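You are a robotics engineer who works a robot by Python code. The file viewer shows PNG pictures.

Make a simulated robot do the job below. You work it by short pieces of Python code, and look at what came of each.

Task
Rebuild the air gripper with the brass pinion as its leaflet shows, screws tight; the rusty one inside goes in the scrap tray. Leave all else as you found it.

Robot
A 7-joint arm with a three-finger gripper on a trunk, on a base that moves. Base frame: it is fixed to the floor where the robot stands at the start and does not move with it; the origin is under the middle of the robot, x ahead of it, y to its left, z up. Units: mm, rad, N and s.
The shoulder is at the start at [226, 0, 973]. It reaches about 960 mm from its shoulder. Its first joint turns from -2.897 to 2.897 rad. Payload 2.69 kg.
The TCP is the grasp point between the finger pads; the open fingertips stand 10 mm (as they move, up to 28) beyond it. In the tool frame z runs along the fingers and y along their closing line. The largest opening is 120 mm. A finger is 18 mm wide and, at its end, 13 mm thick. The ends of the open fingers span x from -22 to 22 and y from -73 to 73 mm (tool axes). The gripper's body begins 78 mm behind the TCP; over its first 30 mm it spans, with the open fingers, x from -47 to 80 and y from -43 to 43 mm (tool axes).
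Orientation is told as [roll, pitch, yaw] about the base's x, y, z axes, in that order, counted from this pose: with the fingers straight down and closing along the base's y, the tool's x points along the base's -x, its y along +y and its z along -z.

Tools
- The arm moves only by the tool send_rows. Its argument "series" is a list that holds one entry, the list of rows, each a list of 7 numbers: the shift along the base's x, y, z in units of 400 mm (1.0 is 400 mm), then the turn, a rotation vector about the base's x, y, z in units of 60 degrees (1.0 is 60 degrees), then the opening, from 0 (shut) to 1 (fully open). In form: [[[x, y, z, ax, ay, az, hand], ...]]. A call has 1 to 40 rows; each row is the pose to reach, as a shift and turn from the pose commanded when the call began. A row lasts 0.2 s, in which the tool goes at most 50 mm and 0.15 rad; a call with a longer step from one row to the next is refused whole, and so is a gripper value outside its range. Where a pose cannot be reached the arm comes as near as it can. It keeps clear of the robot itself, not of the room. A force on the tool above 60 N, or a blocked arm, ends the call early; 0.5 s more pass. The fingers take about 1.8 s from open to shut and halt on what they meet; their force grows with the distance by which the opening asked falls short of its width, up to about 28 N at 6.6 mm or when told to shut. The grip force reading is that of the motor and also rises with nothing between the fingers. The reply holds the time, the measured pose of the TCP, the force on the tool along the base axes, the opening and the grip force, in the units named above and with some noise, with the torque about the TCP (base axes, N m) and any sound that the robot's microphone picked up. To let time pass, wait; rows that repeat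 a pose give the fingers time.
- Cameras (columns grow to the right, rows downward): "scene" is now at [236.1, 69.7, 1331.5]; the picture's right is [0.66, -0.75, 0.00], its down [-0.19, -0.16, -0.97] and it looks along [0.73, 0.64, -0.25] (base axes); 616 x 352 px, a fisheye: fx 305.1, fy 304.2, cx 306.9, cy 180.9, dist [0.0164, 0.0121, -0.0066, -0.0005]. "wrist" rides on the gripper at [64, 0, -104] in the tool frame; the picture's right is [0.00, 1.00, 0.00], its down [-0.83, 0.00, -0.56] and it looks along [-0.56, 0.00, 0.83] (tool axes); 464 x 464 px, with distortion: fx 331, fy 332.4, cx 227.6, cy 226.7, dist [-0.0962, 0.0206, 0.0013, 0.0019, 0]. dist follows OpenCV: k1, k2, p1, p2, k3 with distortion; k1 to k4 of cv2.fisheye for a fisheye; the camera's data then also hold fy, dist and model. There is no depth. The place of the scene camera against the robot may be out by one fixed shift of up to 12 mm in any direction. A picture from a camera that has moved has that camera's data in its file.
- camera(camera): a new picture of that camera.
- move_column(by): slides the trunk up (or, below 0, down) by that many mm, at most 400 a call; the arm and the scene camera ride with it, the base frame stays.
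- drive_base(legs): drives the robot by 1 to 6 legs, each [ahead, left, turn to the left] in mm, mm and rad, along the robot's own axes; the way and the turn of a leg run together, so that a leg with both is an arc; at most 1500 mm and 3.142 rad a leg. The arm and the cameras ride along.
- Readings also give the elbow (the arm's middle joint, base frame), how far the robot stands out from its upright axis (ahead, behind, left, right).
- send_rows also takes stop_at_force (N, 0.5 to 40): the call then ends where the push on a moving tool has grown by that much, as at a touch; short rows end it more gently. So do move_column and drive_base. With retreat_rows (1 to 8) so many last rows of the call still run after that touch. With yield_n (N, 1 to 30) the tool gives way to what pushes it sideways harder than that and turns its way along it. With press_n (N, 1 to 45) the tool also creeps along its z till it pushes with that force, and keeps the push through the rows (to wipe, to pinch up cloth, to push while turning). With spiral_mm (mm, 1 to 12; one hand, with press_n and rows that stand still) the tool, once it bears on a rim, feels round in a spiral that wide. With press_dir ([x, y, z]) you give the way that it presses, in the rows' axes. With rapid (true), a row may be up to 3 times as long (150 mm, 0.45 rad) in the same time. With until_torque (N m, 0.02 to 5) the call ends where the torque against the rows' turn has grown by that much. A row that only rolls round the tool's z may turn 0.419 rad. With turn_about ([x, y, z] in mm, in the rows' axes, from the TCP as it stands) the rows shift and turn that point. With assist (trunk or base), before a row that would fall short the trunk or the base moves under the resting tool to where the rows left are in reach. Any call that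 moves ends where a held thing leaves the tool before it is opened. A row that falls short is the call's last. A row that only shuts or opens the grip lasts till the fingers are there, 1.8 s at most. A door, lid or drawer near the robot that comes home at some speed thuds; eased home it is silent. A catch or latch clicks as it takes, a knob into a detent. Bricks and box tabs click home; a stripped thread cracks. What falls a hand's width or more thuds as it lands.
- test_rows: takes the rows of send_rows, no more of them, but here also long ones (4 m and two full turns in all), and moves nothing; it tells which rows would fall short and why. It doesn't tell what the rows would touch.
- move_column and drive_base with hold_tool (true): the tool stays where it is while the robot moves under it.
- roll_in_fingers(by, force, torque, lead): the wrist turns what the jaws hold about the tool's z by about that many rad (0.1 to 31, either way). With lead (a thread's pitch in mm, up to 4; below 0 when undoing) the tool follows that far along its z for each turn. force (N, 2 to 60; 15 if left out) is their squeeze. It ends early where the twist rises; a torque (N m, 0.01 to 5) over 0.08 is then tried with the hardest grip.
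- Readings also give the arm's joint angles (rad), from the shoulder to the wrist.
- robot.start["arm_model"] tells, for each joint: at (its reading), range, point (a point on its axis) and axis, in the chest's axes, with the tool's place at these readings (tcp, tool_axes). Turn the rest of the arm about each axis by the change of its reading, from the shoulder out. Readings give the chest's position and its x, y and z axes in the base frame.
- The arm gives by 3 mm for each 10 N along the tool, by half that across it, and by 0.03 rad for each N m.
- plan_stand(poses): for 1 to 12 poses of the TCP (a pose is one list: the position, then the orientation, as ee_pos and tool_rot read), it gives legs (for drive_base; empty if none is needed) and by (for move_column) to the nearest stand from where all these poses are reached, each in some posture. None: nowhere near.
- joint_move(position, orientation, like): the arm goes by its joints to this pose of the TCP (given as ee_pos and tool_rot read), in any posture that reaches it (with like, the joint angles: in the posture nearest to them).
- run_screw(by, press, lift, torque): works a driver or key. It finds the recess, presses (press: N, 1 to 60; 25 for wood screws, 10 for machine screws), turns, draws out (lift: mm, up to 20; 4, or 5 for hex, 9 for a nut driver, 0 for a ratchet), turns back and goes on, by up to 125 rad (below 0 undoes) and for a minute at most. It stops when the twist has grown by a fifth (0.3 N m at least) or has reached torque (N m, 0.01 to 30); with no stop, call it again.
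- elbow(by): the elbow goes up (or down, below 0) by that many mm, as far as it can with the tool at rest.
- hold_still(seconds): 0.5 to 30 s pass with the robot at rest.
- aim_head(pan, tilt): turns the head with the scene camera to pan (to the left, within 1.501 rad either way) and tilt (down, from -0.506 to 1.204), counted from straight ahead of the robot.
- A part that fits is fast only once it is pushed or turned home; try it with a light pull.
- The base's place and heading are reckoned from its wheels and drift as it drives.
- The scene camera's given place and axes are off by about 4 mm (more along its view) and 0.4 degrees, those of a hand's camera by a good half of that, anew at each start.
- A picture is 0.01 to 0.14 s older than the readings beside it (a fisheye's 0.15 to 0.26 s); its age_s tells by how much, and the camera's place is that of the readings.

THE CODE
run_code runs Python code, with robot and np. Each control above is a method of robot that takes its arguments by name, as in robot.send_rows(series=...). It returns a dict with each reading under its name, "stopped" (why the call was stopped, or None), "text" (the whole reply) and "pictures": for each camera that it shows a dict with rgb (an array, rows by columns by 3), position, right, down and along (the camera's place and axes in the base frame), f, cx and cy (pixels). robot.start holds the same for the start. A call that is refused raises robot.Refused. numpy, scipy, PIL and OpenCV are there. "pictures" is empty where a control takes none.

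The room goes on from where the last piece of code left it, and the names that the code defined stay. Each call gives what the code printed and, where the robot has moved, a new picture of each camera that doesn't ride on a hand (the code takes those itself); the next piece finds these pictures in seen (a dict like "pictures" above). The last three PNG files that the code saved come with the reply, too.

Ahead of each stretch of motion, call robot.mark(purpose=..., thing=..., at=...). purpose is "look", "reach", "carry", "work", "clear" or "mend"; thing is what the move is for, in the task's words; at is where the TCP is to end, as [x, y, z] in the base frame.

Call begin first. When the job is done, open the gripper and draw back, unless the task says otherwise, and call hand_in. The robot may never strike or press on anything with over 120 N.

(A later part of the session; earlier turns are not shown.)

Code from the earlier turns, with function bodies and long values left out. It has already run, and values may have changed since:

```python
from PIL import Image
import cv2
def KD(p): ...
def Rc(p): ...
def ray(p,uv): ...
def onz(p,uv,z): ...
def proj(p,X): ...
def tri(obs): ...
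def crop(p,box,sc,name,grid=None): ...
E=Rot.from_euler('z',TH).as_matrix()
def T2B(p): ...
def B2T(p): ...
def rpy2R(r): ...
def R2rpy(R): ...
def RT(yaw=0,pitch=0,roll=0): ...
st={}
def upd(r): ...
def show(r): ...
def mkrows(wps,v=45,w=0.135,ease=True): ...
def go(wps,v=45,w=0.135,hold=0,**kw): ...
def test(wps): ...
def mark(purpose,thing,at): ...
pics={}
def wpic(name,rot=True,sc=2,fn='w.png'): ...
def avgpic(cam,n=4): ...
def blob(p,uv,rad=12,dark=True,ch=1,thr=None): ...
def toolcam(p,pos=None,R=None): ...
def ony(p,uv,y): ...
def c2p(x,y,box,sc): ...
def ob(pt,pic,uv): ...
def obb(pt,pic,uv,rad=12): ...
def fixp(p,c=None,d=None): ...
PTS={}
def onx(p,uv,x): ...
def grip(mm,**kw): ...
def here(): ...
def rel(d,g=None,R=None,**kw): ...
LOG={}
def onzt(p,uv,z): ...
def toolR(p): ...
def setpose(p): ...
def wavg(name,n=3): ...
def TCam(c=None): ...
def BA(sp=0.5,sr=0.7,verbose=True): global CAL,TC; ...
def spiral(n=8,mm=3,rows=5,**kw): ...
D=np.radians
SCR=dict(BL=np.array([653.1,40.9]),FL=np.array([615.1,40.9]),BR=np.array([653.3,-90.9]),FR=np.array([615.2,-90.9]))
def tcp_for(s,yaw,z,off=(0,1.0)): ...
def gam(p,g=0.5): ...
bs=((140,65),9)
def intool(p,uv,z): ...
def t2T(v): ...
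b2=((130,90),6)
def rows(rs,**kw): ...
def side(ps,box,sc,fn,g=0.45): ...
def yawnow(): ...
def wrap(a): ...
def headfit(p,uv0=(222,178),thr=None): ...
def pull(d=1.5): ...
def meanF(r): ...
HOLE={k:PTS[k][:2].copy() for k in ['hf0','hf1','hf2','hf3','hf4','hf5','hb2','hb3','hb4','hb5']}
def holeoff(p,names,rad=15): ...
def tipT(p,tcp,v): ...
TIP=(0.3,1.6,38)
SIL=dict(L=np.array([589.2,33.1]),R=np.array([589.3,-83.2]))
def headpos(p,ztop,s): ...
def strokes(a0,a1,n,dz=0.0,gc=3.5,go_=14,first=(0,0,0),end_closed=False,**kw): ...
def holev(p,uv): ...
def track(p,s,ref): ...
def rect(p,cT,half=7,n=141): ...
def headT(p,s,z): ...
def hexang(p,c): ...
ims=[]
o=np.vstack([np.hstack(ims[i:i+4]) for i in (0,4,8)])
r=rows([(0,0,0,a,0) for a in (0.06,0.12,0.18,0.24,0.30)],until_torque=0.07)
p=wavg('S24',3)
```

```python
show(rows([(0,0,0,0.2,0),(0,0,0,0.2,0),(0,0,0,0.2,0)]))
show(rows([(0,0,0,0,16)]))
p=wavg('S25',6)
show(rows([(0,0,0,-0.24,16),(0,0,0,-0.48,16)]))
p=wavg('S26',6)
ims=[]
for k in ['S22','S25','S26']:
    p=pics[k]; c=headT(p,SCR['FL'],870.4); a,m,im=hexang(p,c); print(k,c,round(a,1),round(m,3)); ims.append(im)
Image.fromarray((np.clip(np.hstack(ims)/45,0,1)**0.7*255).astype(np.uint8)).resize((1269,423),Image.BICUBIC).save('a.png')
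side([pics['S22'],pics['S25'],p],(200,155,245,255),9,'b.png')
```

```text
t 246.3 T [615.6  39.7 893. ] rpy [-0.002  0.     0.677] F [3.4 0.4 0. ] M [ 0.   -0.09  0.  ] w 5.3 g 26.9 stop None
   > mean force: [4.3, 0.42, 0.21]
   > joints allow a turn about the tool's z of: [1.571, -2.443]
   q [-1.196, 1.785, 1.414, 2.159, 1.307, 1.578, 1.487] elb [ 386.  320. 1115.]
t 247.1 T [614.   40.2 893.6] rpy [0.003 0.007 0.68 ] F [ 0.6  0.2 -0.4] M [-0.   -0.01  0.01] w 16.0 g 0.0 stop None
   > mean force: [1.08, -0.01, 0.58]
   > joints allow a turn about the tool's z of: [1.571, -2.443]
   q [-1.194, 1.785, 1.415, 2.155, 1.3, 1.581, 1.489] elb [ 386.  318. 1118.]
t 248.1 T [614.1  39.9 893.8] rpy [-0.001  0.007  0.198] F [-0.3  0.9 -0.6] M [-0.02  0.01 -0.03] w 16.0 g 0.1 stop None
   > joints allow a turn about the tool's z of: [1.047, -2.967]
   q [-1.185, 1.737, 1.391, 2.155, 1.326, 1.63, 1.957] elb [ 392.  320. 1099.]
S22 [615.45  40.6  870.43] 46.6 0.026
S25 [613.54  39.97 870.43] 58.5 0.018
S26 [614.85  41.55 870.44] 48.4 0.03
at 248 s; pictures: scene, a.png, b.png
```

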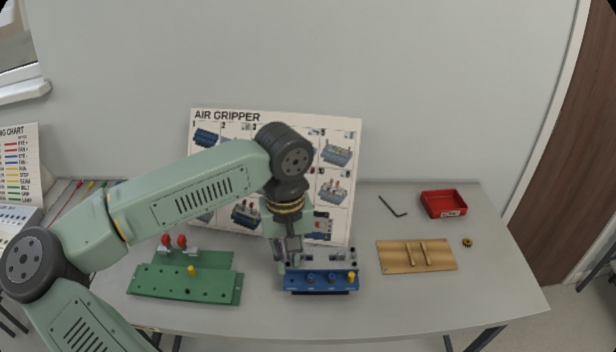

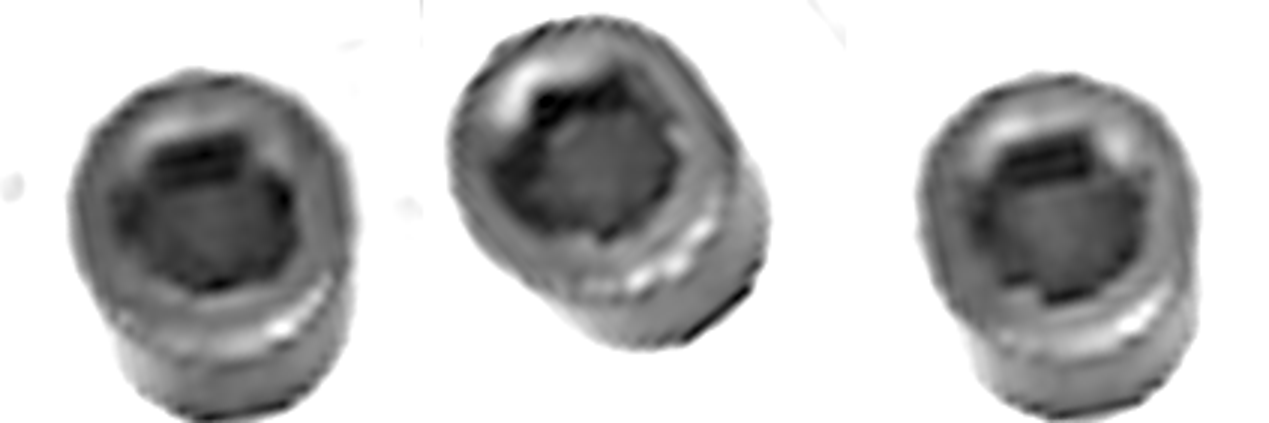

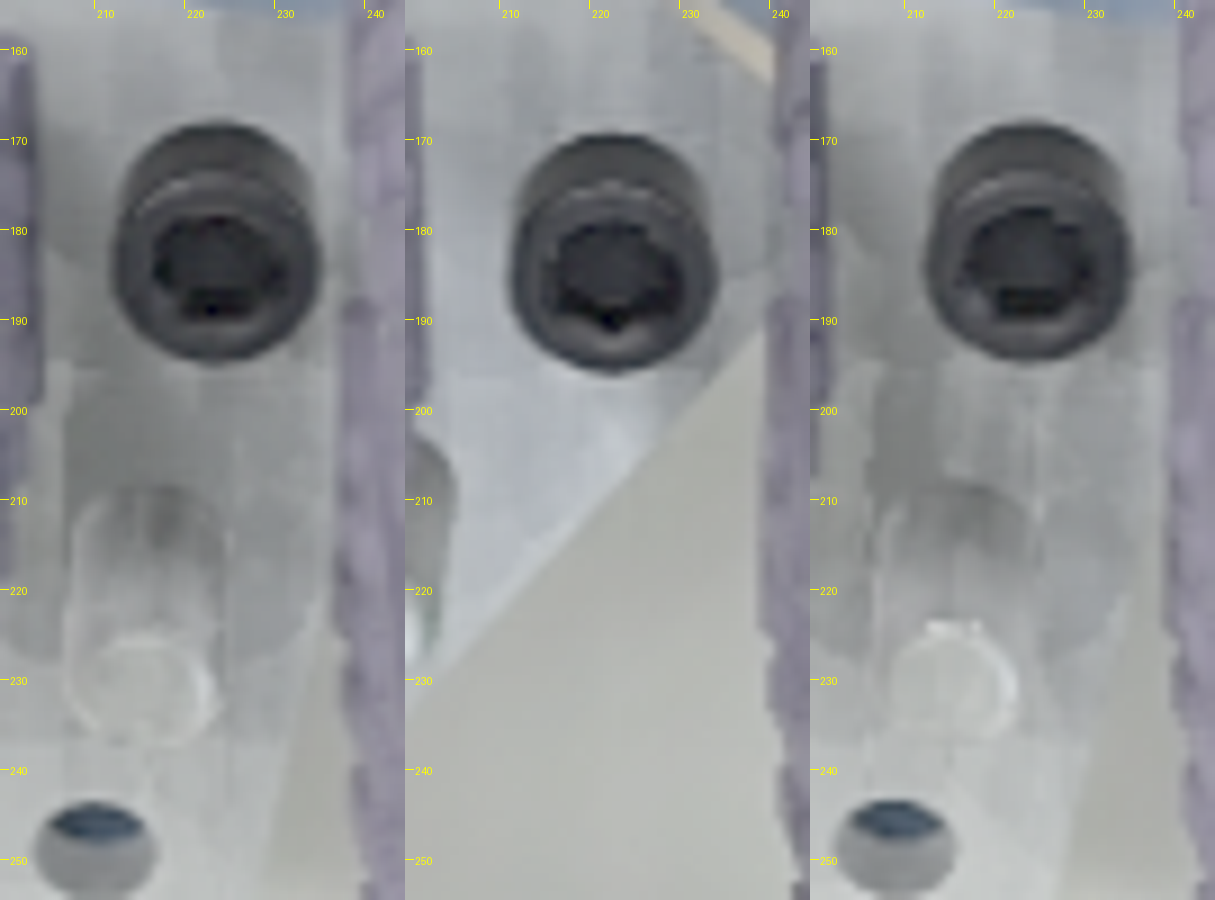

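```python
def zoom(ks,box=(210,168,236,198),sc=14,fn='a.png',hi=45):
    ims=[]
    for k in ks:
        a=pics[k]['rgb'][box[1]:box[3],box[0]:box[2]].astype(np.float32).mean(2)
        a=cv2.resize(a,None,fx=sc,fy=sc,interpolation=cv2.INTER_CUBIC); ims.append(np.clip(a/hi,0,1)**0.7*255)
    n=4; ims+= [np.zeros_like(ims[0])]*(-len(ims)%n)
    Image.fromarray(np.vstack([np.hstack(ims[i:i+n]) for i in range(0,len(ims),n)]).astype(np.uint8)).save(fn)
zoom(['S22','S23','S24','S25','S3','S4','S5','S6'])
```

```text
at 248 s; pictures: a.png
```

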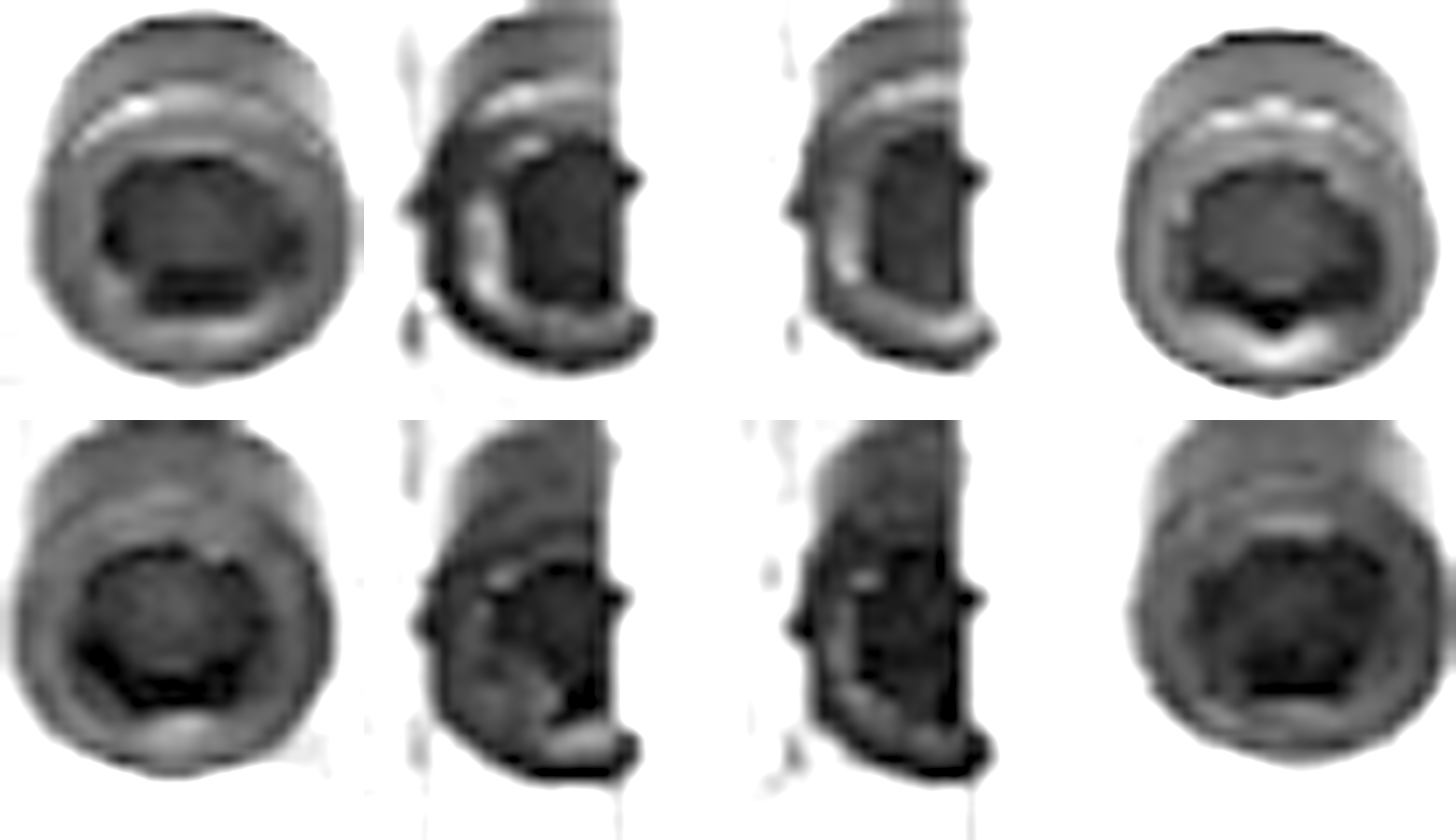

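```python
def strokes(a0,a1,n,dz=0.0,gc=3.5,go_=14,first=(0,0,0),end_closed=False,**kw):
    y=yawnow(); A0=wrap(a0-y); A1=A0+(a1-a0); rs=[]; fx,fy,z=first
    if st['g']*120<go_-1: rs.append((0,0,0,0,go_))
    if abs(A0)>0.03:
        if abs(A0)>0.4: rs.append((fx,fy,z,A0/2,go_))
        rs+= [(fx,fy,z,A0,go_)]*2
    elif np.linalg.norm(first)>0.4 or abs(A0)>0.01: rs+= [(fx,fy,z,A0,go_)]
    for i in range(n):
        rs+=[(fx,fy,z,A0,gc),(fx,fy,z+dz/2,A0+(A1-A0)*0.6,gc)]+[(fx,fy,z+dz,A1,gc)]*3; z+=dz
        if i==n-1 and end_closed: break
        rs+=[(fx,fy,z,A1,go_),(fx,fy,z,A1+(A0-A1)*0.6,go_),(fx,fy,z,A0,go_)]
        if i<n-1: rs+=[(fx,fy,z,A0,go_)]
    return rows(rs,**kw)
def holefit(p,uv0):
    """top edge of a cover hole against the bright cover, subpixel"""
    a=p['rgb'].astype(float)[...,0]; u0,v0=int(round(uv0[0])),int(round(uv0[1]))
    col=a[v0-12:v0+1,u0-1:u0+2].mean(1); hi=col[:3].mean(); lo=col.min(); mid=(hi+lo)/2
    i=np.argmax(col<mid); return v0-12+i-1+(col[i-1]-mid)/(col[i-1]-col[i])
def rise(p,s,other):
    """height of the head's top over its seated place, from the empty hole of the other screw"""
    q=fixp(p); tx=E.T@p['Rt'][:,0]
    uvh=proj(q,T2B([other[0],other[1],864.7])); uvh=blob(p,uvh,11,ch=0,thr=125)[0] if False else uvh
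    v=holefit(p,uvh); Xh=B2T(onz(q,(uvh[0],v),864.7))-3.3*tx
    off=(np.array([other[0],other[1],864.7])-Xh)@tx
    a,hf=headpos(p,870.2,s); far=B2T(onz(q,(hf[0],hf[2]),869.9))+5*tx+off*tx
    dx=(np.array([s[0],s[1],869.9])-far)@tx
    return dx/0.52
for k in ['S18','S19','S21','S22','S26']: print(k,round(rise(pics[k],SCR['FL'],SCR['BL']),2))
mark('work','front left screw',here())
show(strokes(D(9.3),D(44.5),4,dz=0.17,first=(0.5,0,0.6)))
p=wavg('S27',3); print(rise(p,SCR['FL'],SCR['BL']),headpos(p,871,SCR['FL'])); side([pics['S26'],p],(200,155,245,255),9,'b.png')
```

```text
S18 -0.34
S19 -0.33
S21 0.08
S22 0.21
S26 0.23
t 258.8 T [614.8  38.9 896.4] rpy [-0.     0.001  0.167] F [ 0.  -0.3 -0.4] M [ 0.03 -0.01  0.  ] w 14.0 g 0.0 stop None
   > joints allow a turn about the tool's z of: [1.047, -2.967]
   q [-1.183, 1.731, 1.386, 2.157, 1.333, 1.634, 1.986] elb [ 390.  321. 1100.]
0.9279051966086018 (array([-0.03,  1.37, 25.3 ]), array([224.21, 164.8 , 191.72,  23.08]))
at 259 s; pictures: scene, b.png
```

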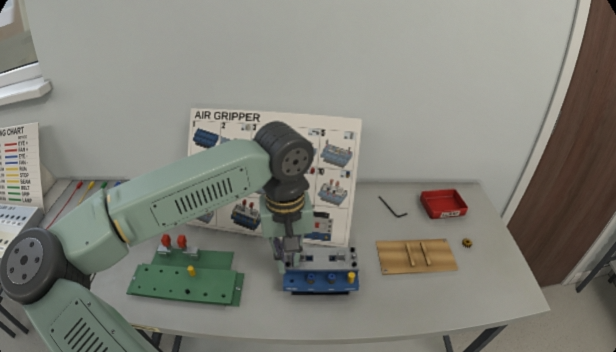

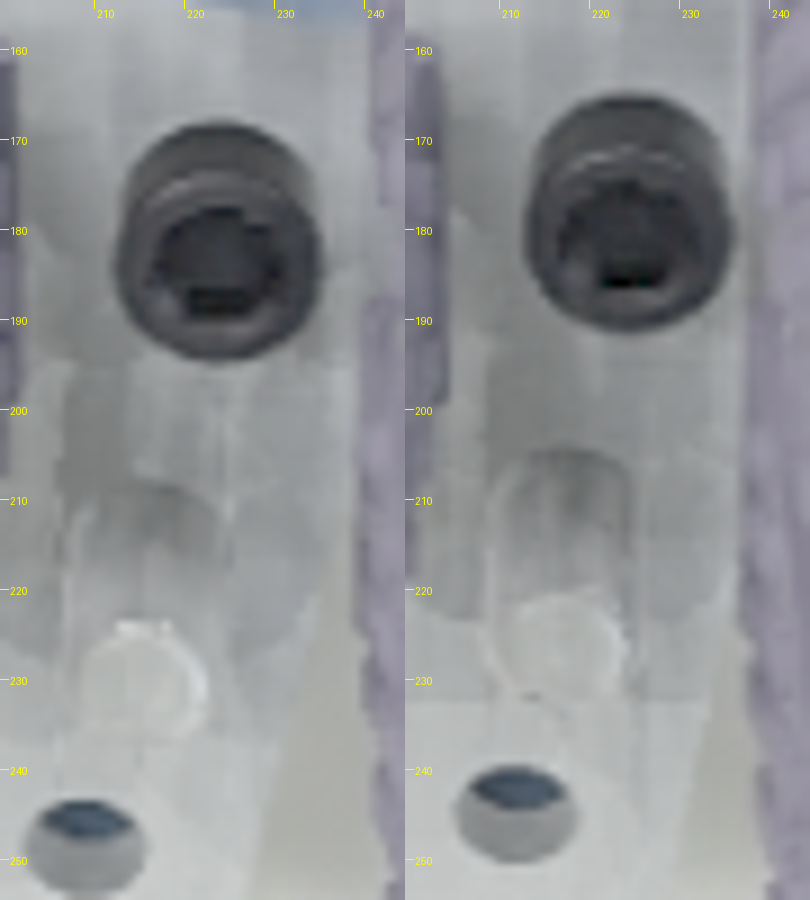

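```python
for i in range(2):
    r=strokes(D(9.3),D(44.5),4,dz=0.13); print(r['stopped'],here(),yawnow(),[l for l in r['text'].split('\n') if 'heard' in l])
    p=wavg('S28',2); print(round(rise(p,SCR['FL'],SCR['BL']),2),headpos(p,872,SCR['FL'])[0])
show(strokes(D(9.3),D(44.5),4,dz=0.13,end_closed=True))
r=pull(2.0); show(r)
```

```text
None [615.41  39.32 896.2 ] 0.15900000000000003 []
1.4 [-0.8   1.49 24.96]
None [615.81  39.92 896.6 ] 0.16099999999999998 []
2.16 [-0.54  1.04 24.85]
t 288.4 T [616.2  39.1 898. ] rpy [0.007 0.002 0.78 ] F [0.7 0.4 0.5] M [ 0.02 -0.02 -0.02] w 5.2 g 18.8 stop None
   > mean force: [1.5, 0.76, 0.36]
   > joints allow a turn about the tool's z of: [1.571, -2.443]
   q [-1.19, 1.794, 1.414, 2.152, 1.297, 1.581, 1.389] elb [ 386.  319. 1122.]
pull: rose 0.0 ['mean force: [3.76, 1.27, -4.06]'] None
t 289.3 T [616.1  39.1 898. ] rpy [0.004 0.003 0.779] F [ 4.6 -0.2 -5.4] M [ 0.01 -0.08  0.  ] w 5.2 g 18.3 stop None
   > mean force: [3.76, 1.27, -4.06]
   > joints allow a turn about the tool's z of: [1.571, -2.269]
   q [-1.192, 1.792, 1.412, 2.154, 1.297, 1.581, 1.391] elb [ 381.  318. 1121.]
at 289 s; pictures: scene
```

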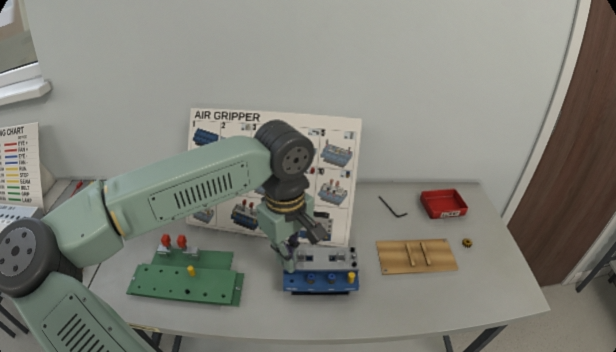

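```python
show(strokes(D(9.3),D(44.5),3,dz=0.13,first=(-0.4,0,-2.0),end_closed=True))
r=pull(2.0); show(r)
```

```text
Traceback (most recent call last):
  File "code77", line 2, in <module>
    show(strokes(D(9.3),D(44.5),3,dz=0.13,first=(-0.4,0,-2.0),end_closed=True))
         ~~~~~~~^^^^^^^^^^^^^^^^^^^^^^^^^^^^^^^^^^^^^^^^^^^^^^^^^^^^^^^^^^^^^^
  File "code75", line 14, in strokes
    return rows(rs,**kw)
  File "code46", line 7, in rows
    r=robot.send_rows(series=[out],**kw); st['g']=out[-1][6]; return upd(r)
Refused: row 2 steps farther than a row can; nothing moved
at 289 s; pictures: scene
```

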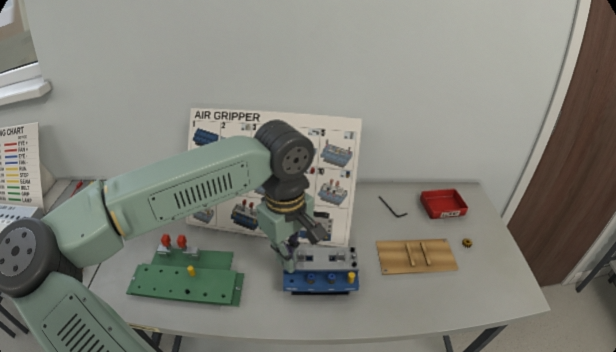

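```python
def strokes(a0,a1,n,dz=0.0,gc=3.5,go_=14,first=(0,0,0),end_closed=False,**kw):
    y=yawnow(); A0=wrap(a0-y); A1=A0+(a1-a0); rs=[]; fx,fy,z=first
    if st['g']*120<go_-1:
        if np.linalg.norm(first)>0.4: rs.append((fx,fy,z,0,st['g']*120))
        rs.append((fx,fy,z,0,go_))
    elif np.linalg.norm(first)>0.4: rs.append((fx,fy,z,0,go_))
    if abs(A0)>0.01:
        if abs(A0)>0.4: rs.append((fx,fy,z,A0*0.6,go_))
        rs+= [(fx,fy,z,A0,go_)]*(2 if abs(A0)>0.05 else 1)
    for i in range(n):
        rs+=[(fx,fy,z,A0,gc),(fx,fy,z+dz/2,A0+(A1-A0)*0.6,gc)]+[(fx,fy,z+dz,A1,gc)]*3; z+=dz
        if i==n-1 and end_closed: break
        rs+=[(fx,fy,z,A1,go_),(fx,fy,z,A1+(A0-A1)*0.6,go_),(fx,fy,z,A0,go_)]
        if i<n-1: rs+=[(fx,fy,z,A0,go_)]
    return rows(rs,**kw)
show(strokes(D(9.3),D(44.5),3,dz=0.13,first=(0.4,0,-2.0),end_closed=True))
r=pull(2.0); show(r)
```

```text
t 297.8 T [616.2  39.2 898.2] rpy [0.005 0.007 0.778] F [-0.3  0.8 -0.3] M [0.03 0.   0.02] w 5.7 g 17.0 stop None
   > mean force: [-0.11, 1.18, -0.01]
   > joints allow a turn about the tool's z of: [1.571, -2.443]
   q [-1.189, 1.782, 1.408, 2.149, 1.299, 1.593, 1.391] elb [ 389.  319. 1116.]
pull: rose 0.2 ['mean force: [-0.08, 0.26, -4.97]'] None
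t 298.7 T [616.2  39.2 898.4] rpy [0.007 0.008 0.775] F [ 0.   0.4 -5.3] M [ 0.02  0.   -0.05] w 5.1 g 16.7 stop None
   > mean force: [-0.08, 0.26, -4.97]
   > joints allow a turn about the tool's z of: [1.571, -2.443]
   q [-1.189, 1.782, 1.407, 2.149, 1.297, 1.593, 1.395] elb [ 389.  319. 1116.]
at 299 s; pictures: scene
```

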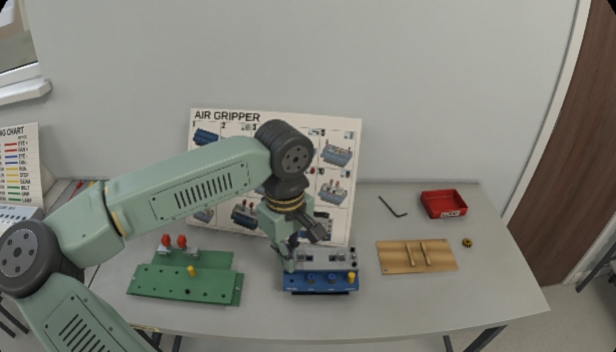

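```python
r=strokes(D(9.3),D(44.5),2,dz=0.13,first=(0,0,-2.0)); print(r['stopped'],here(),[l for l in r['text'].split('\n') if 'heard' in l])
p=wavg('S29',2); print(round(rise(p,SCR['FL'],SCR['BL']),2),headpos(p,873.5,SCR['FL'])[0]); side([pics['S27'],p],(200,155,245,255),9,'b.png')
show(strokes(D(9.3),D(44.5),2,dz=0.13,end_closed=True))
r=pull(2.0); show(r)
```

```text
None [615.36  40.8  897.6 ] []
3.16 [ 0.4   1.07 23.76]
t 309.1 T [615.7  39.6 896.8] rpy [0.005 0.003 0.783] F [ 0.3  0.6 -0.2] M [ 0.05 -0.04 -0.01] w 5.5 g 18.4 stop None
   > mean force: [-0.15, 0.95, 0.18]
   > joints allow a turn about the tool's z of: [1.571, -2.443]
   q [-1.19, 1.789, 1.405, 2.149, 1.295, 1.593, 1.384] elb [ 386.  319. 1114.]
pull: rose 0.1 ['mean force: [1.94, 3.35, -4.48]'] None
t 310.0 T [615.6  39.5 896.9] rpy [0.005 0.003 0.784] F [ 3.6  1.9 -4.6] M [ 0.05 -0.07 -0.02] w 5.5 g 18.3 stop None
   > mean force: [1.94, 3.35, -4.48]
   > joints allow a turn about the tool's z of: [1.571, -2.443]
   q [-1.19, 1.789, 1.403, 2.152, 1.295, 1.593, 1.384] elb [ 384.  316. 1118.]
at 310 s; pictures: scene, b.png
```

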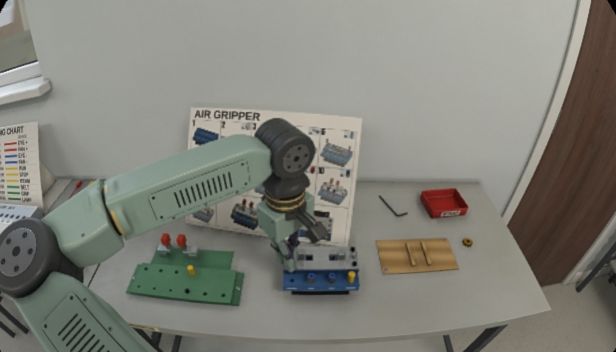

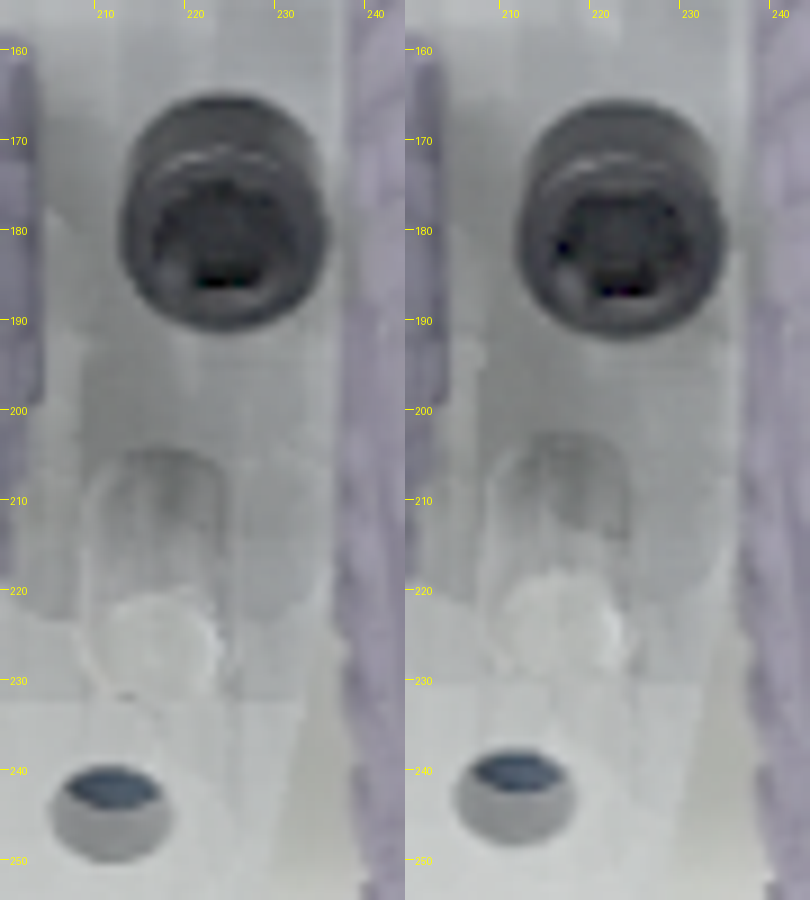

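```python
show(strokes(D(9.3),D(44.5),2,dz=0.15,first=(0,0,-1.5),end_closed=True))
r=pull(2.0); show(r)
```

```text
t 315.6 T [614.9  39.9 898.9] rpy [0.005 0.004 0.778] F [0.1 1.  0.4] M [ 0.02 -0.01  0.02] w 5.3 g 22.6 stop None
   > mean force: [0.46, 0.28, 0.25]
   > joints allow a turn about the tool's z of: [1.571, -2.443]
   q [-1.19, 1.792, 1.405, 2.149, 1.29, 1.59, 1.393] elb [ 387.  317. 1119.]
pull: rose 1.5 ['mean force: [0.12, 0.27, -0.12]'] None
t 316.5 T [617.   39.6 900.4] rpy [0.003 0.005 0.776] F [ 0.7  0.4 -0.3] M [-0.    0.02  0.02] w 5.3 g 22.5 stop None
   > mean force: [0.12, 0.27, -0.12]
   > joints allow a turn about the tool's z of: [1.571, -2.443]
   q [-1.192, 1.792, 1.401, 2.149, 1.288, 1.59, 1.395] elb [ 386.  316. 1122.]
at 317 s; pictures: scene
```

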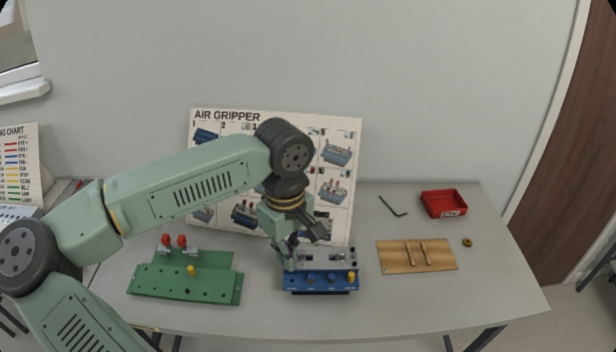

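```python
from scipy.ndimage import map_coordinates
def circfit(p,cT,r,vis=None,rng=3.0,ch=1,sign=1,dr=0.45,angs=None):
    """middle (bench axes) of a level circle of radius r near cT, darker inside (sign 1) or brighter (-1)"""
    q=fixp(p); a=np.log(p['rgb'].astype(float)[...,ch]+10) if ch is not None else np.log(p['rgb'].astype(float).mean(2)+10)
    th=np.linspace(0,2*np.pi,72,endpoint=False) if angs is None else angs; U=np.c_[np.cos(th),np.sin(th),0*th]; c=np.array(cT,float)
    for step,n in ((0.4,int(rng/0.4)),(0.08,6)):
        g=np.arange(-n,n+1)*step; G=np.array([(x,y,0) for x in g for y in g])
        C=c+G
        ui=proj(q,T2B((C[:,None]+U*(r-dr)).reshape(-1,3))); uo=proj(q,T2B((C[:,None]+U*(r+dr)).reshape(-1,3)))
        df=sign*(map_coordinates(a,[uo[:,1],uo[:,0]],order=1)-map_coordinates(a,[ui[:,1],ui[:,0]],order=1))
        df=np.clip(df,-0.3,0.5)
        if vis is not None: df=df*vis(uo)*vis(ui)
        sc=df.reshape(len(C),-1).mean(1); c=C[sc.argmax()]
    return c,sc.max()
def T2tool(p,X): return p['Rt'].T@(T2B(X)-(p['pt']+0.5*p['d']))
def screwtip(p,zt=38):
    """tip of the held screw in tool axes, from the head's edges"""
    return None
visS=lambda uv:(uv[:,0]<225.8)&(uv[:,1]<160.5)
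c,sc=circfit(pics['H1'],PTS['hf2'],3.25,visS); print(c,sc,T2tool(pics['H1'],c))
LOG['FL_free']=(here(),st['R'].copy())
yh=D(30)
tg=tcp_for(HOLE['hf3'],yh,864,off=(0.3,1.7))
mark('carry','front left screw',tcp_for(HOLE['hf3'],yh,843,off=(0,1.7)))
h=here()
go([(h+[0,0,12],None,0),(h+[-4,20,30],None,0),((570,200,910),RT(D(34)),0),(tg+[0,0,15],RT(yh),0),(tg,RT(yh),0)],v=[10,25,45,40,15])
p=wavg('H7',3); crop(gam(p,0.6),(205,135,240,200),12,'a.png',5)
c,sc=circfit(p,PTS['hf3'],3.25,visS); print(c,sc,T2tool(p,c))
```

```text
[567.69 254.37 811.63] 0.25805501147172116 [ 1.36  1.59 53.12]
t 319.7 T [567.7 294.4 862.2] rpy [-0.003 -0.001  0.52 ] F [ 0.4 -0.1 -0.7] M [-0.01 -0.03  0.02] w 5.3 g 22.9 stop None
   > joints allow a turn about the tool's z of: [0.698, -5.236]
   q [-1.689, 1.604, 1.424, 1.984, 1.478, 1.689, 2.325] elb [ 217.  364. 1053.]
[567.44 294.81 811.79] 0.2038884272555631 [ 0.72  0.97 51.12]
at 320 s; pictures: scene, a.png
```

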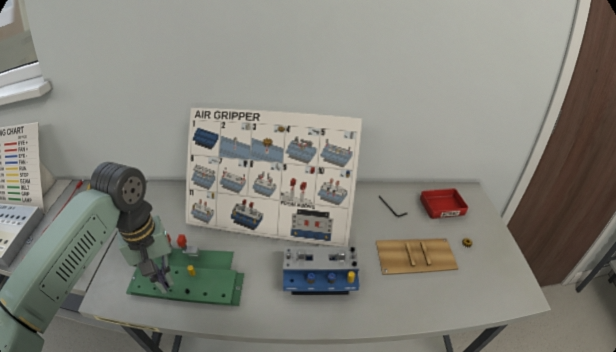

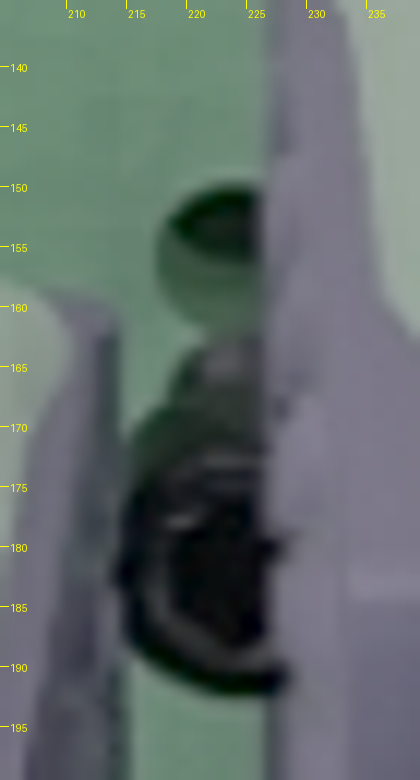

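```python
def insert(e,d1,d2,k=0.6,f=3,v=(7,3)):
    d=t2T((e[0]*k,e[1]*k,0)); d[2]=0; h=here()
    return go([(h+d+[0,0,-d1],None,None),(h+d+[0,0,-d1-d2],None,None)],v=list(v),stop_at_force=f)
insert(T2tool(p,c)-TIP,10,12)
```

```text
t 322.1 T [568.8 293.3 842.7] rpy [-0.003 -0.003  0.52 ] F [0.3 0.1 0. ] M [ 0.01 -0.    0.01] w 5.3 g 22.7 stop stopped in row 8: the force on the tool changed by as much as was asked; the commanded pose now lies on the row's line, as far along as the tool got
   > joints allow a turn about the tool's z of: [0.698, -5.236]
   > stopped in row 8: the force on the tool changed by as much as was asked; the commanded pose now lies on the row's line, as far along as the tool got
   q [-1.691, 1.58, 1.461, 1.997, 1.517, 1.665, 2.32] elb [ 215.  368. 1042.]
at 322 s; pictures: scene
```

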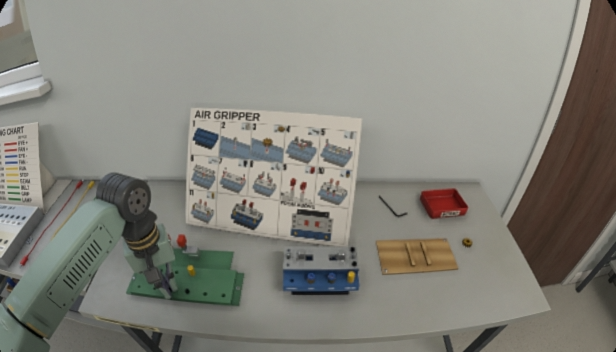

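```python
LOG['hf3_park']=(here(),st['R'].copy())
print('leaflet BR',B2T(onz(fixp(pics['U3']),(117.5,62),802)),'BL',B2T(onz(fixp(pics['G1']),(236.5,355.5),802)))
mark('clear','front left screw',here()+[0,0,25])
grip(18)
h=here(); ys=D(3)
tg=tcp_for(SIL['R'],ys,912,off=(0,0.5))
mark('reach','right silencer',tcp_for(SIL['R'],ys,894.2,off=(0,0.5)))
go([(h+[0,0,14],None,None),((570,230,900),RT(D(25)),19),((585,80,935),RT(D(12)),20),(tg+[0,25,18],RT(ys),20),(tg,RT(ys),20)],v=[14,45,48,45,20])
p=wavg('S30',2); crop(gam(p,0.6),(130,80,330,260),5,'a.png',10)
def silpos(p,cT,z=869.1):
    c,sc=circfit(p,(cT[0],cT[1],z-0.5),6.7,ch=2,angs=yawnow()+np.linspace(-1.4,1.4,40)); return T2tool(p,c),c,sc
print(silpos(p,SIL['R']))
```

```text
leaflet BR [713.62 -92.64 802.  ] BL [782.3  320.92 802.  ]
t 322.9 T [568.8 293.3 842.7] rpy [-0.003 -0.003  0.52 ] F [-0.2  1.5 -0.4] M [0.   0.   0.02] w 18.0 g 0.0 stop None
   > mean force: [0.07, 0.26, 0.27]
   > joints allow a turn about the tool's z of: [0.698, -5.236]
   q [-1.691, 1.58, 1.461, 1.997, 1.517, 1.663, 2.32] elb [ 215.  368. 1042.]
t 326.1 T [589.8 -84.2 912.4] rpy [0.005 0.001 0.059] F [ 0.2  0.4 -0.5] M [-0.01 -0.01  0.  ] w 18.9 g 0.1 stop None
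   > joints allow a turn about the tool's z of: [1.222, -4.887]
   q [-0.904, 1.871, 1.391, 2.197, 1.222, 1.543, 1.777] elb [ 465.  256. 1146.]
(array([-0.19,  0.74, 43.83]), array([589.62, -83.44, 868.6 ]), np.float64(0.25322934690923776))
at 326 s; pictures: scene, a.png
```

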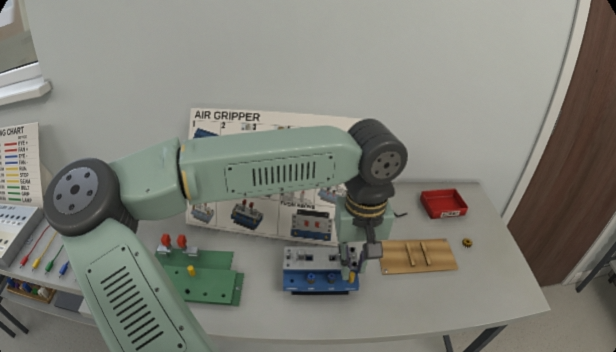

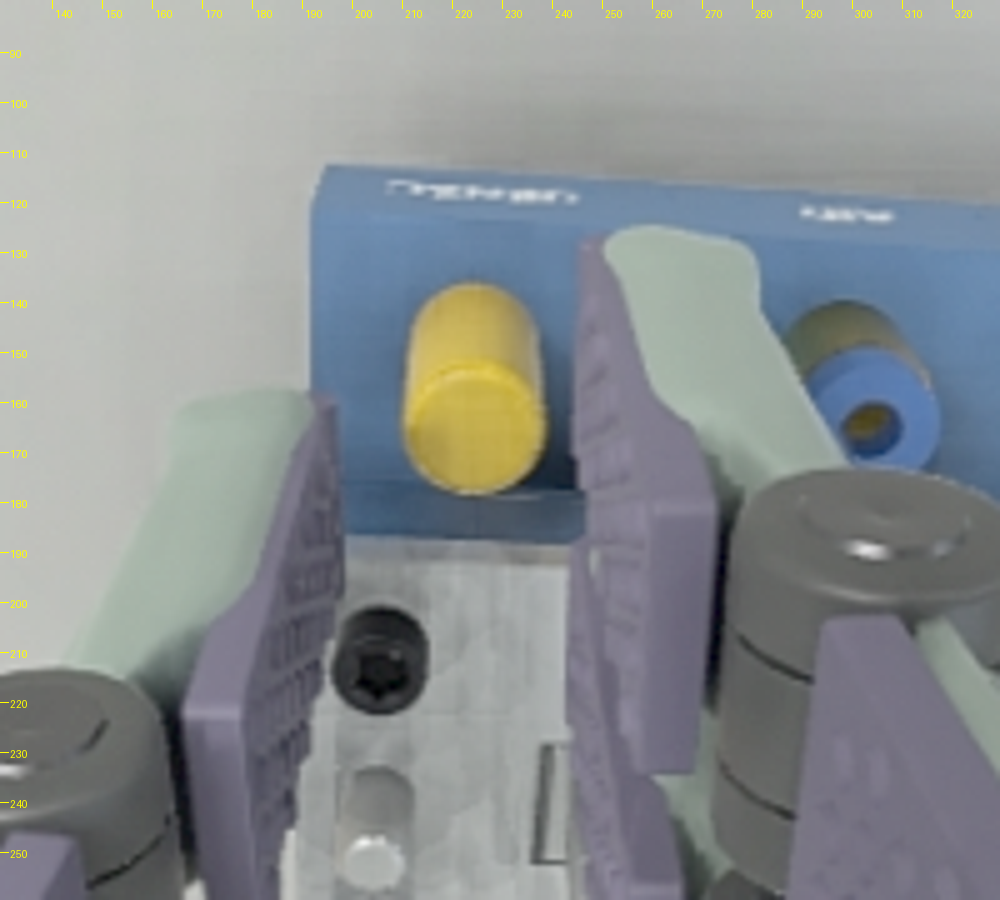

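```python
r=insert((0,0),13,8,f=2.5,v=(7,2))
p=wavg('S31',2)
assert 893<here()[2]<895.5
mark('work','right silencer',here()+[0,0,6])
show(rows([(0,0,0,0,8.0)]*3)); LOG['silR_seat']=(here(),st['R'].copy())
show(rows([(0,0,z,0,7.5) for z in (1,2,3,4,5.5,5.5)],stop_at_force=15))
p=wavg('S32',2); side([pics['S31'],p],(160,120,290,250),5,'a.png',0.7)
```

```text
t 328.2 T [587.7 -83.8 894.2] rpy [0.005 0.001 0.059] F [1.1 0.2 0.5] M [ 0.01 -0.04 -0.02] w 18.9 g 0.0 stop stopped in row 7: the force on the tool changed by as much as was asked; the commanded pose now lies on the row's line, as far along as the tool got
   > joints allow a turn about the tool's z of: [1.222, -4.887]
   > stopped in row 7: the force on the tool changed by as much as was asked; the commanded pose now lies on the row's line, as far along as the tool got
   q [-0.902, 1.852, 1.429, 2.217, 1.262, 1.518, 1.766] elb [ 466.  255. 1141.]
t 329.1 T [588.9 -85.8 893.8] rpy [0.009 0.002 0.059] F [0.3 1.6 0. ] M [ 0.08 -0.01 -0.01] w 11.6 g 13.1 stop None
   > mean force: [-0.11, 0.97, 0.22]
   > joints allow a turn about the tool's z of: [1.222, -4.887]
   > heard: pop
   q [-0.897, 1.852, 1.433, 2.211, 1.264, 1.52, 1.766] elb [ 466.  251. 1140.]
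t 330.5 T [587.8 -84.5 900.4] rpy [0.006 0.002 0.057] F [-0.   1.2  0.5] M [-0.01  0.    0.  ] w 11.6 g 11.7 stop None
   > joints allow a turn about the tool's z of: [1.222, -4.887]
   q [-0.901, 1.859, 1.417, 2.21, 1.251, 1.525, 1.766] elb [ 464.  253. 1142.]
at 331 s; pictures: scene, a.png
```

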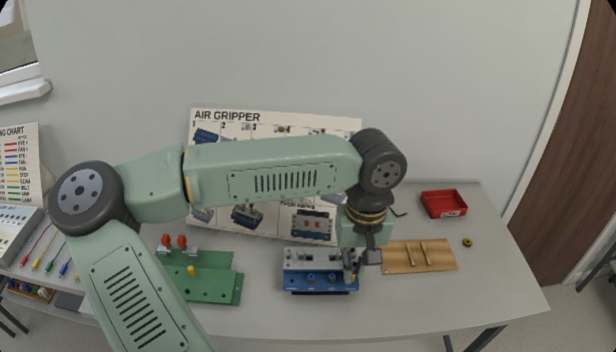

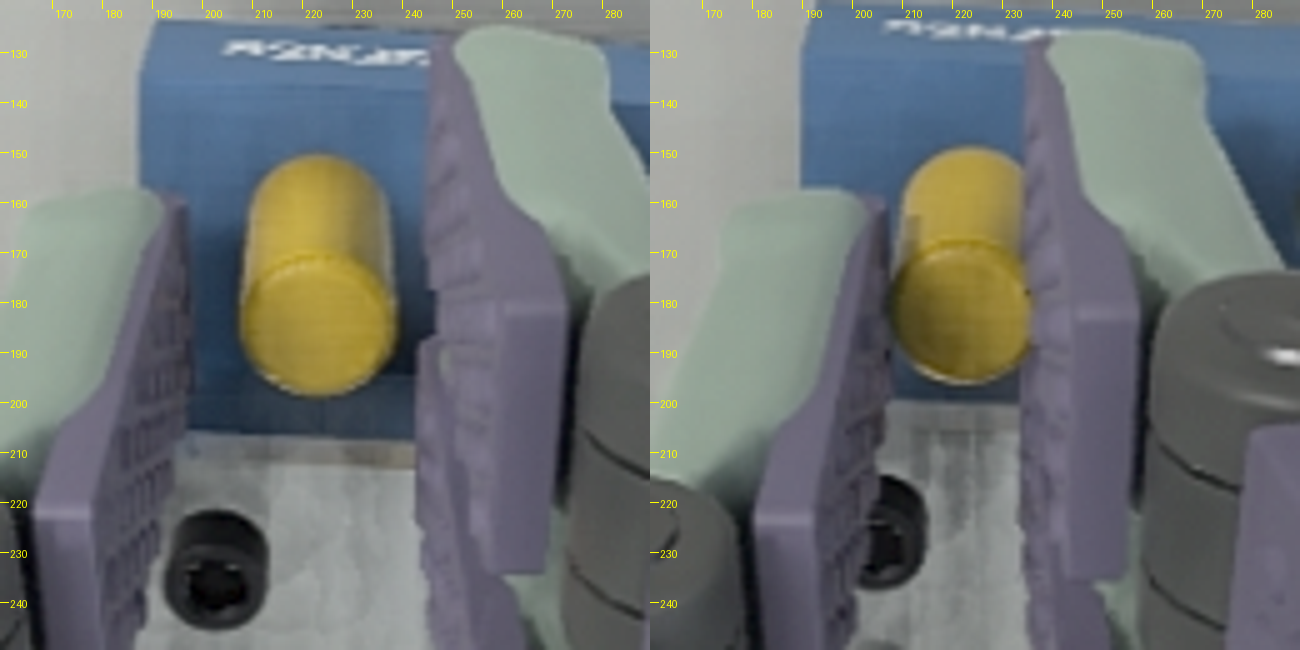

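```python
yh=D(22); TIPS=np.array([-0.6,0.9,52])
tg=tcp_for(HOLE['hb3'],yh,880,off=TIPS[:2])
mark('carry','right silencer',tcp_for(HOLE['hb3'],yh,857,off=TIPS[:2]))
h=here()
go([(h+[0,0,12],None,None),(h+[-3,15,38],None,None),((590,80,942),RT(D(12)),None),((612,250,915),RT(yh),None),(tg+[0,0,14],RT(yh),None),(tg,RT(yh),None)],v=[8,22,40,45,30,12])
p=wavg('H8',3); crop(gam(p,0.6),(180,110,270,210),7,'a.png',10)
c,sc=circfit(p,PTS['hb3'],4.3,lambda uv:(uv[:,1]<147)); print(c,sc,T2tool(p,c))
```

```text
t 334.5 T [618.5 294.8 879.3] rpy [ 0.    -0.002  0.378] F [0.5 0.2 0. ] M [-0.05  0.01  0.01] w 11.6 g 12.2 stop None
   > joints allow a turn about the tool's z of: [0.524, -4.189]
   q [-1.552, 1.669, 1.442, 1.834, 1.442, 1.669, 2.477] elb [ 268.  365. 1073.]
[616.77 295.3  811.62] 0.329737632311175 [ 1.53  1.4  67.73]
at 335 s; pictures: scene, a.png
```

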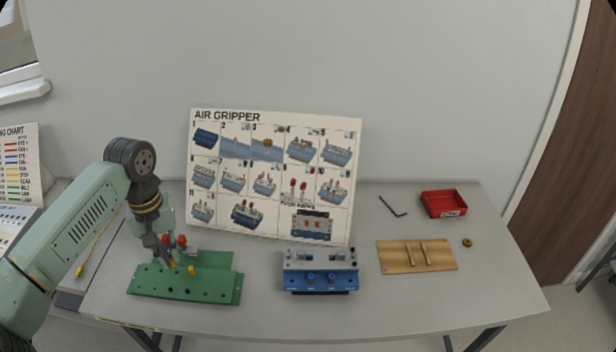

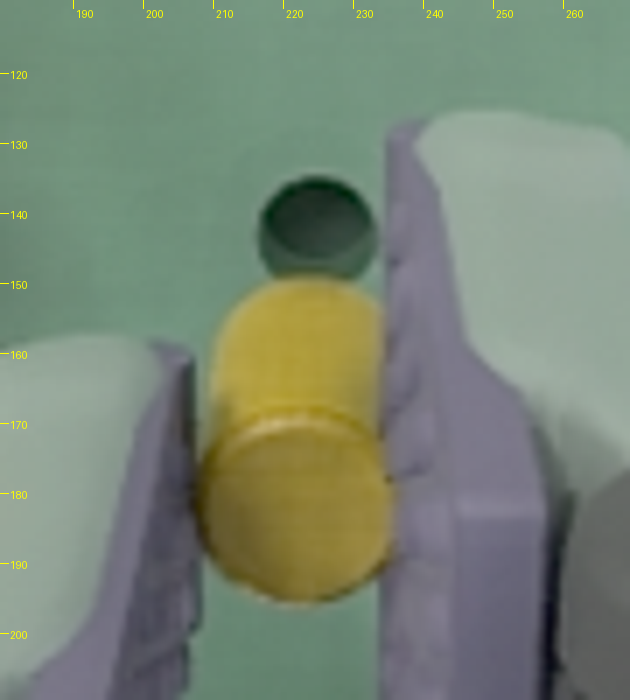

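```python
def approach(e,d1,k=0.65,v=7):
    d=t2T((e[0]*k,e[1]*k,0)); d[2]=0
    return go([(here()+d+[0,0,-d1],None,None)],v=v)
approach(T2tool(p,c)-TIPS,11)
p=wavg('H9',2); crop(gam(p,0.6),(180,110,270,210),7,'a.png',10)
c,sc=circfit(p,PTS['hb3'],4.3,lambda uv:(uv[:,1]<147.5)); print(c,sc,T2tool(p,c))
```

```text
t 335.6 T [617.9 292.8 869. ] rpy [ 0.    -0.002  0.378] F [-0.2 -0.8 -0.5] M [ 0.04 -0.01  0.01] w 11.6 g 12.2 stop None
   > joints allow a turn about the tool's z of: [0.524, -4.712]
   q [-1.559, 1.656, 1.459, 1.848, 1.459, 1.655, 2.471] elb [ 265.  363. 1067.]
[617.41 294.42 811.62] 0.08333333333333333 [-0.83  1.61 57.09]
at 336 s; pictures: scene, a.png
```

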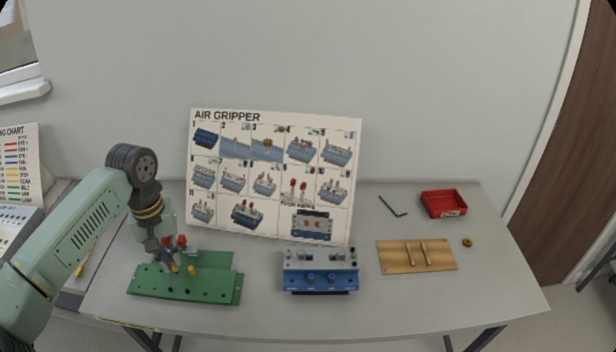

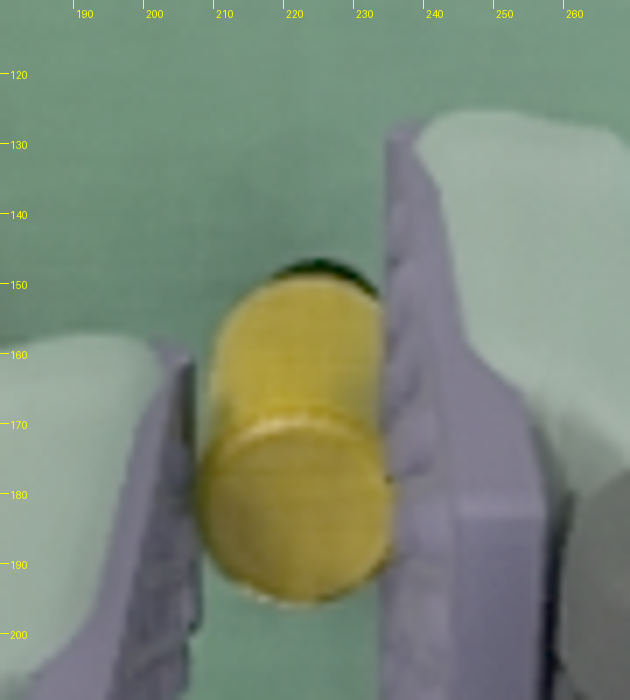

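```python
insert((-0.1,0.7),3,11,f=2.5,v=(3,2.5))
p=wavg('H10',2); crop(gam(p,0.6),(180,110,270,210),7,'a.png',10)
```

```text
t 337.7 T [617.4 294.4 858.5] rpy [ 0.    -0.002  0.378] F [0.4 0.7 0.9] M [0.01 0.01 0.03] w 11.6 g 12.4 stop stopped in row 8: the force on the tool changed by as much as was asked; the commanded pose now lies on the row's line, as far along as the tool got
   > joints allow a turn about the tool's z of: [0.524, -5.411]
   > stopped in row 8: the force on the tool changed by as much as was asked; the commanded pose now lies on the row's line, as far along as the tool got
   q [-1.56, 1.644, 1.477, 1.852, 1.475, 1.641, 2.473] elb [ 261.  360. 1065.]
at 338 s; pictures: scene, a.png
```

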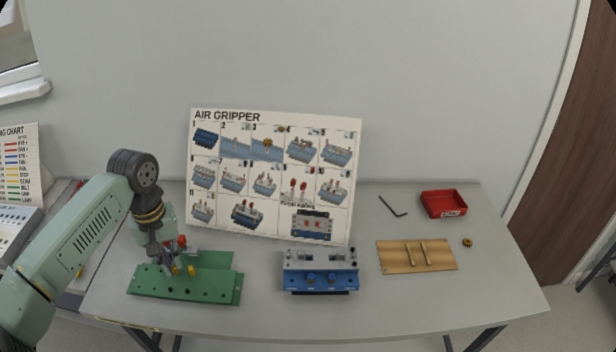

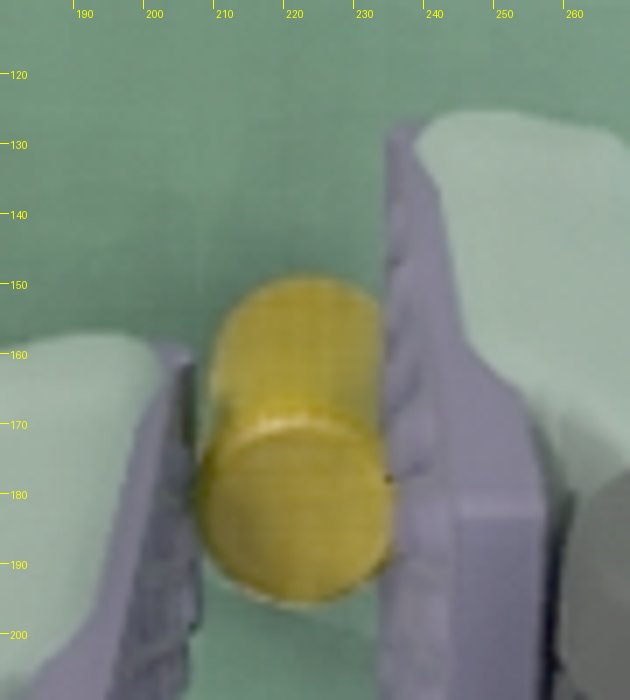

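```python
LOG['hb3_park']=(here(),st['R'].copy())
mark('clear','right silencer',here()+[0,0,25])
grip(20)
h=here(); y0=D(138)
tg=tcp_for(SCR['FR'],y0,914,off=(0,1.3))
mark('reach','front right screw',tcp_for(SCR['FR'],y0,894.5,off=(0,1.3)))
go([(h+[0,0,14],None,None),((612,240,915),RT(D(40)),18),((612,60,945),RT(D(95)),17),(tg+[0,25,22],RT(D(132)),16),(tg,RT(y0),16)],v=[14,45,45,45,20])
p=wavg('S33',2); print(headpos(p,870.2,SCR['FR'])); crop(gam(p,0.6),(130,60,330,260),5,'a.png',10)
```

```text
t 338.3 T [617.4 294.3 858.5] rpy [ 0.    -0.002  0.378] F [ 0.3 -0.2 -0.9] M [-0.01  0.03 -0.01] w 19.3 g 0.1 stop None
   > mean force: [0.0, -0.04, 0.15]
   > joints allow a turn about the tool's z of: [0.524, -5.411]
   q [-1.56, 1.644, 1.477, 1.852, 1.475, 1.641, 2.473] elb [ 261.  360. 1065.]
t 342.8 T [615.2 -89.4 914.9] rpy [-0.004 -0.001  2.411] F [-1.2  0.2  0.1] M [0.01 0.01 0.02] w 16.8 g 0.0 stop None
   > joints allow a turn about the tool's z of: [3.491, -2.443]
   q [-0.859, 1.857, 1.407, 2.114, 1.246, 1.564, -0.539] elb [ 478.  244. 1143.]
(array([ 1.26,  1.02, 45.06]), array([223.79, 145.42, 169.48,  21.14]))
at 343 s; pictures: scene, a.png
```

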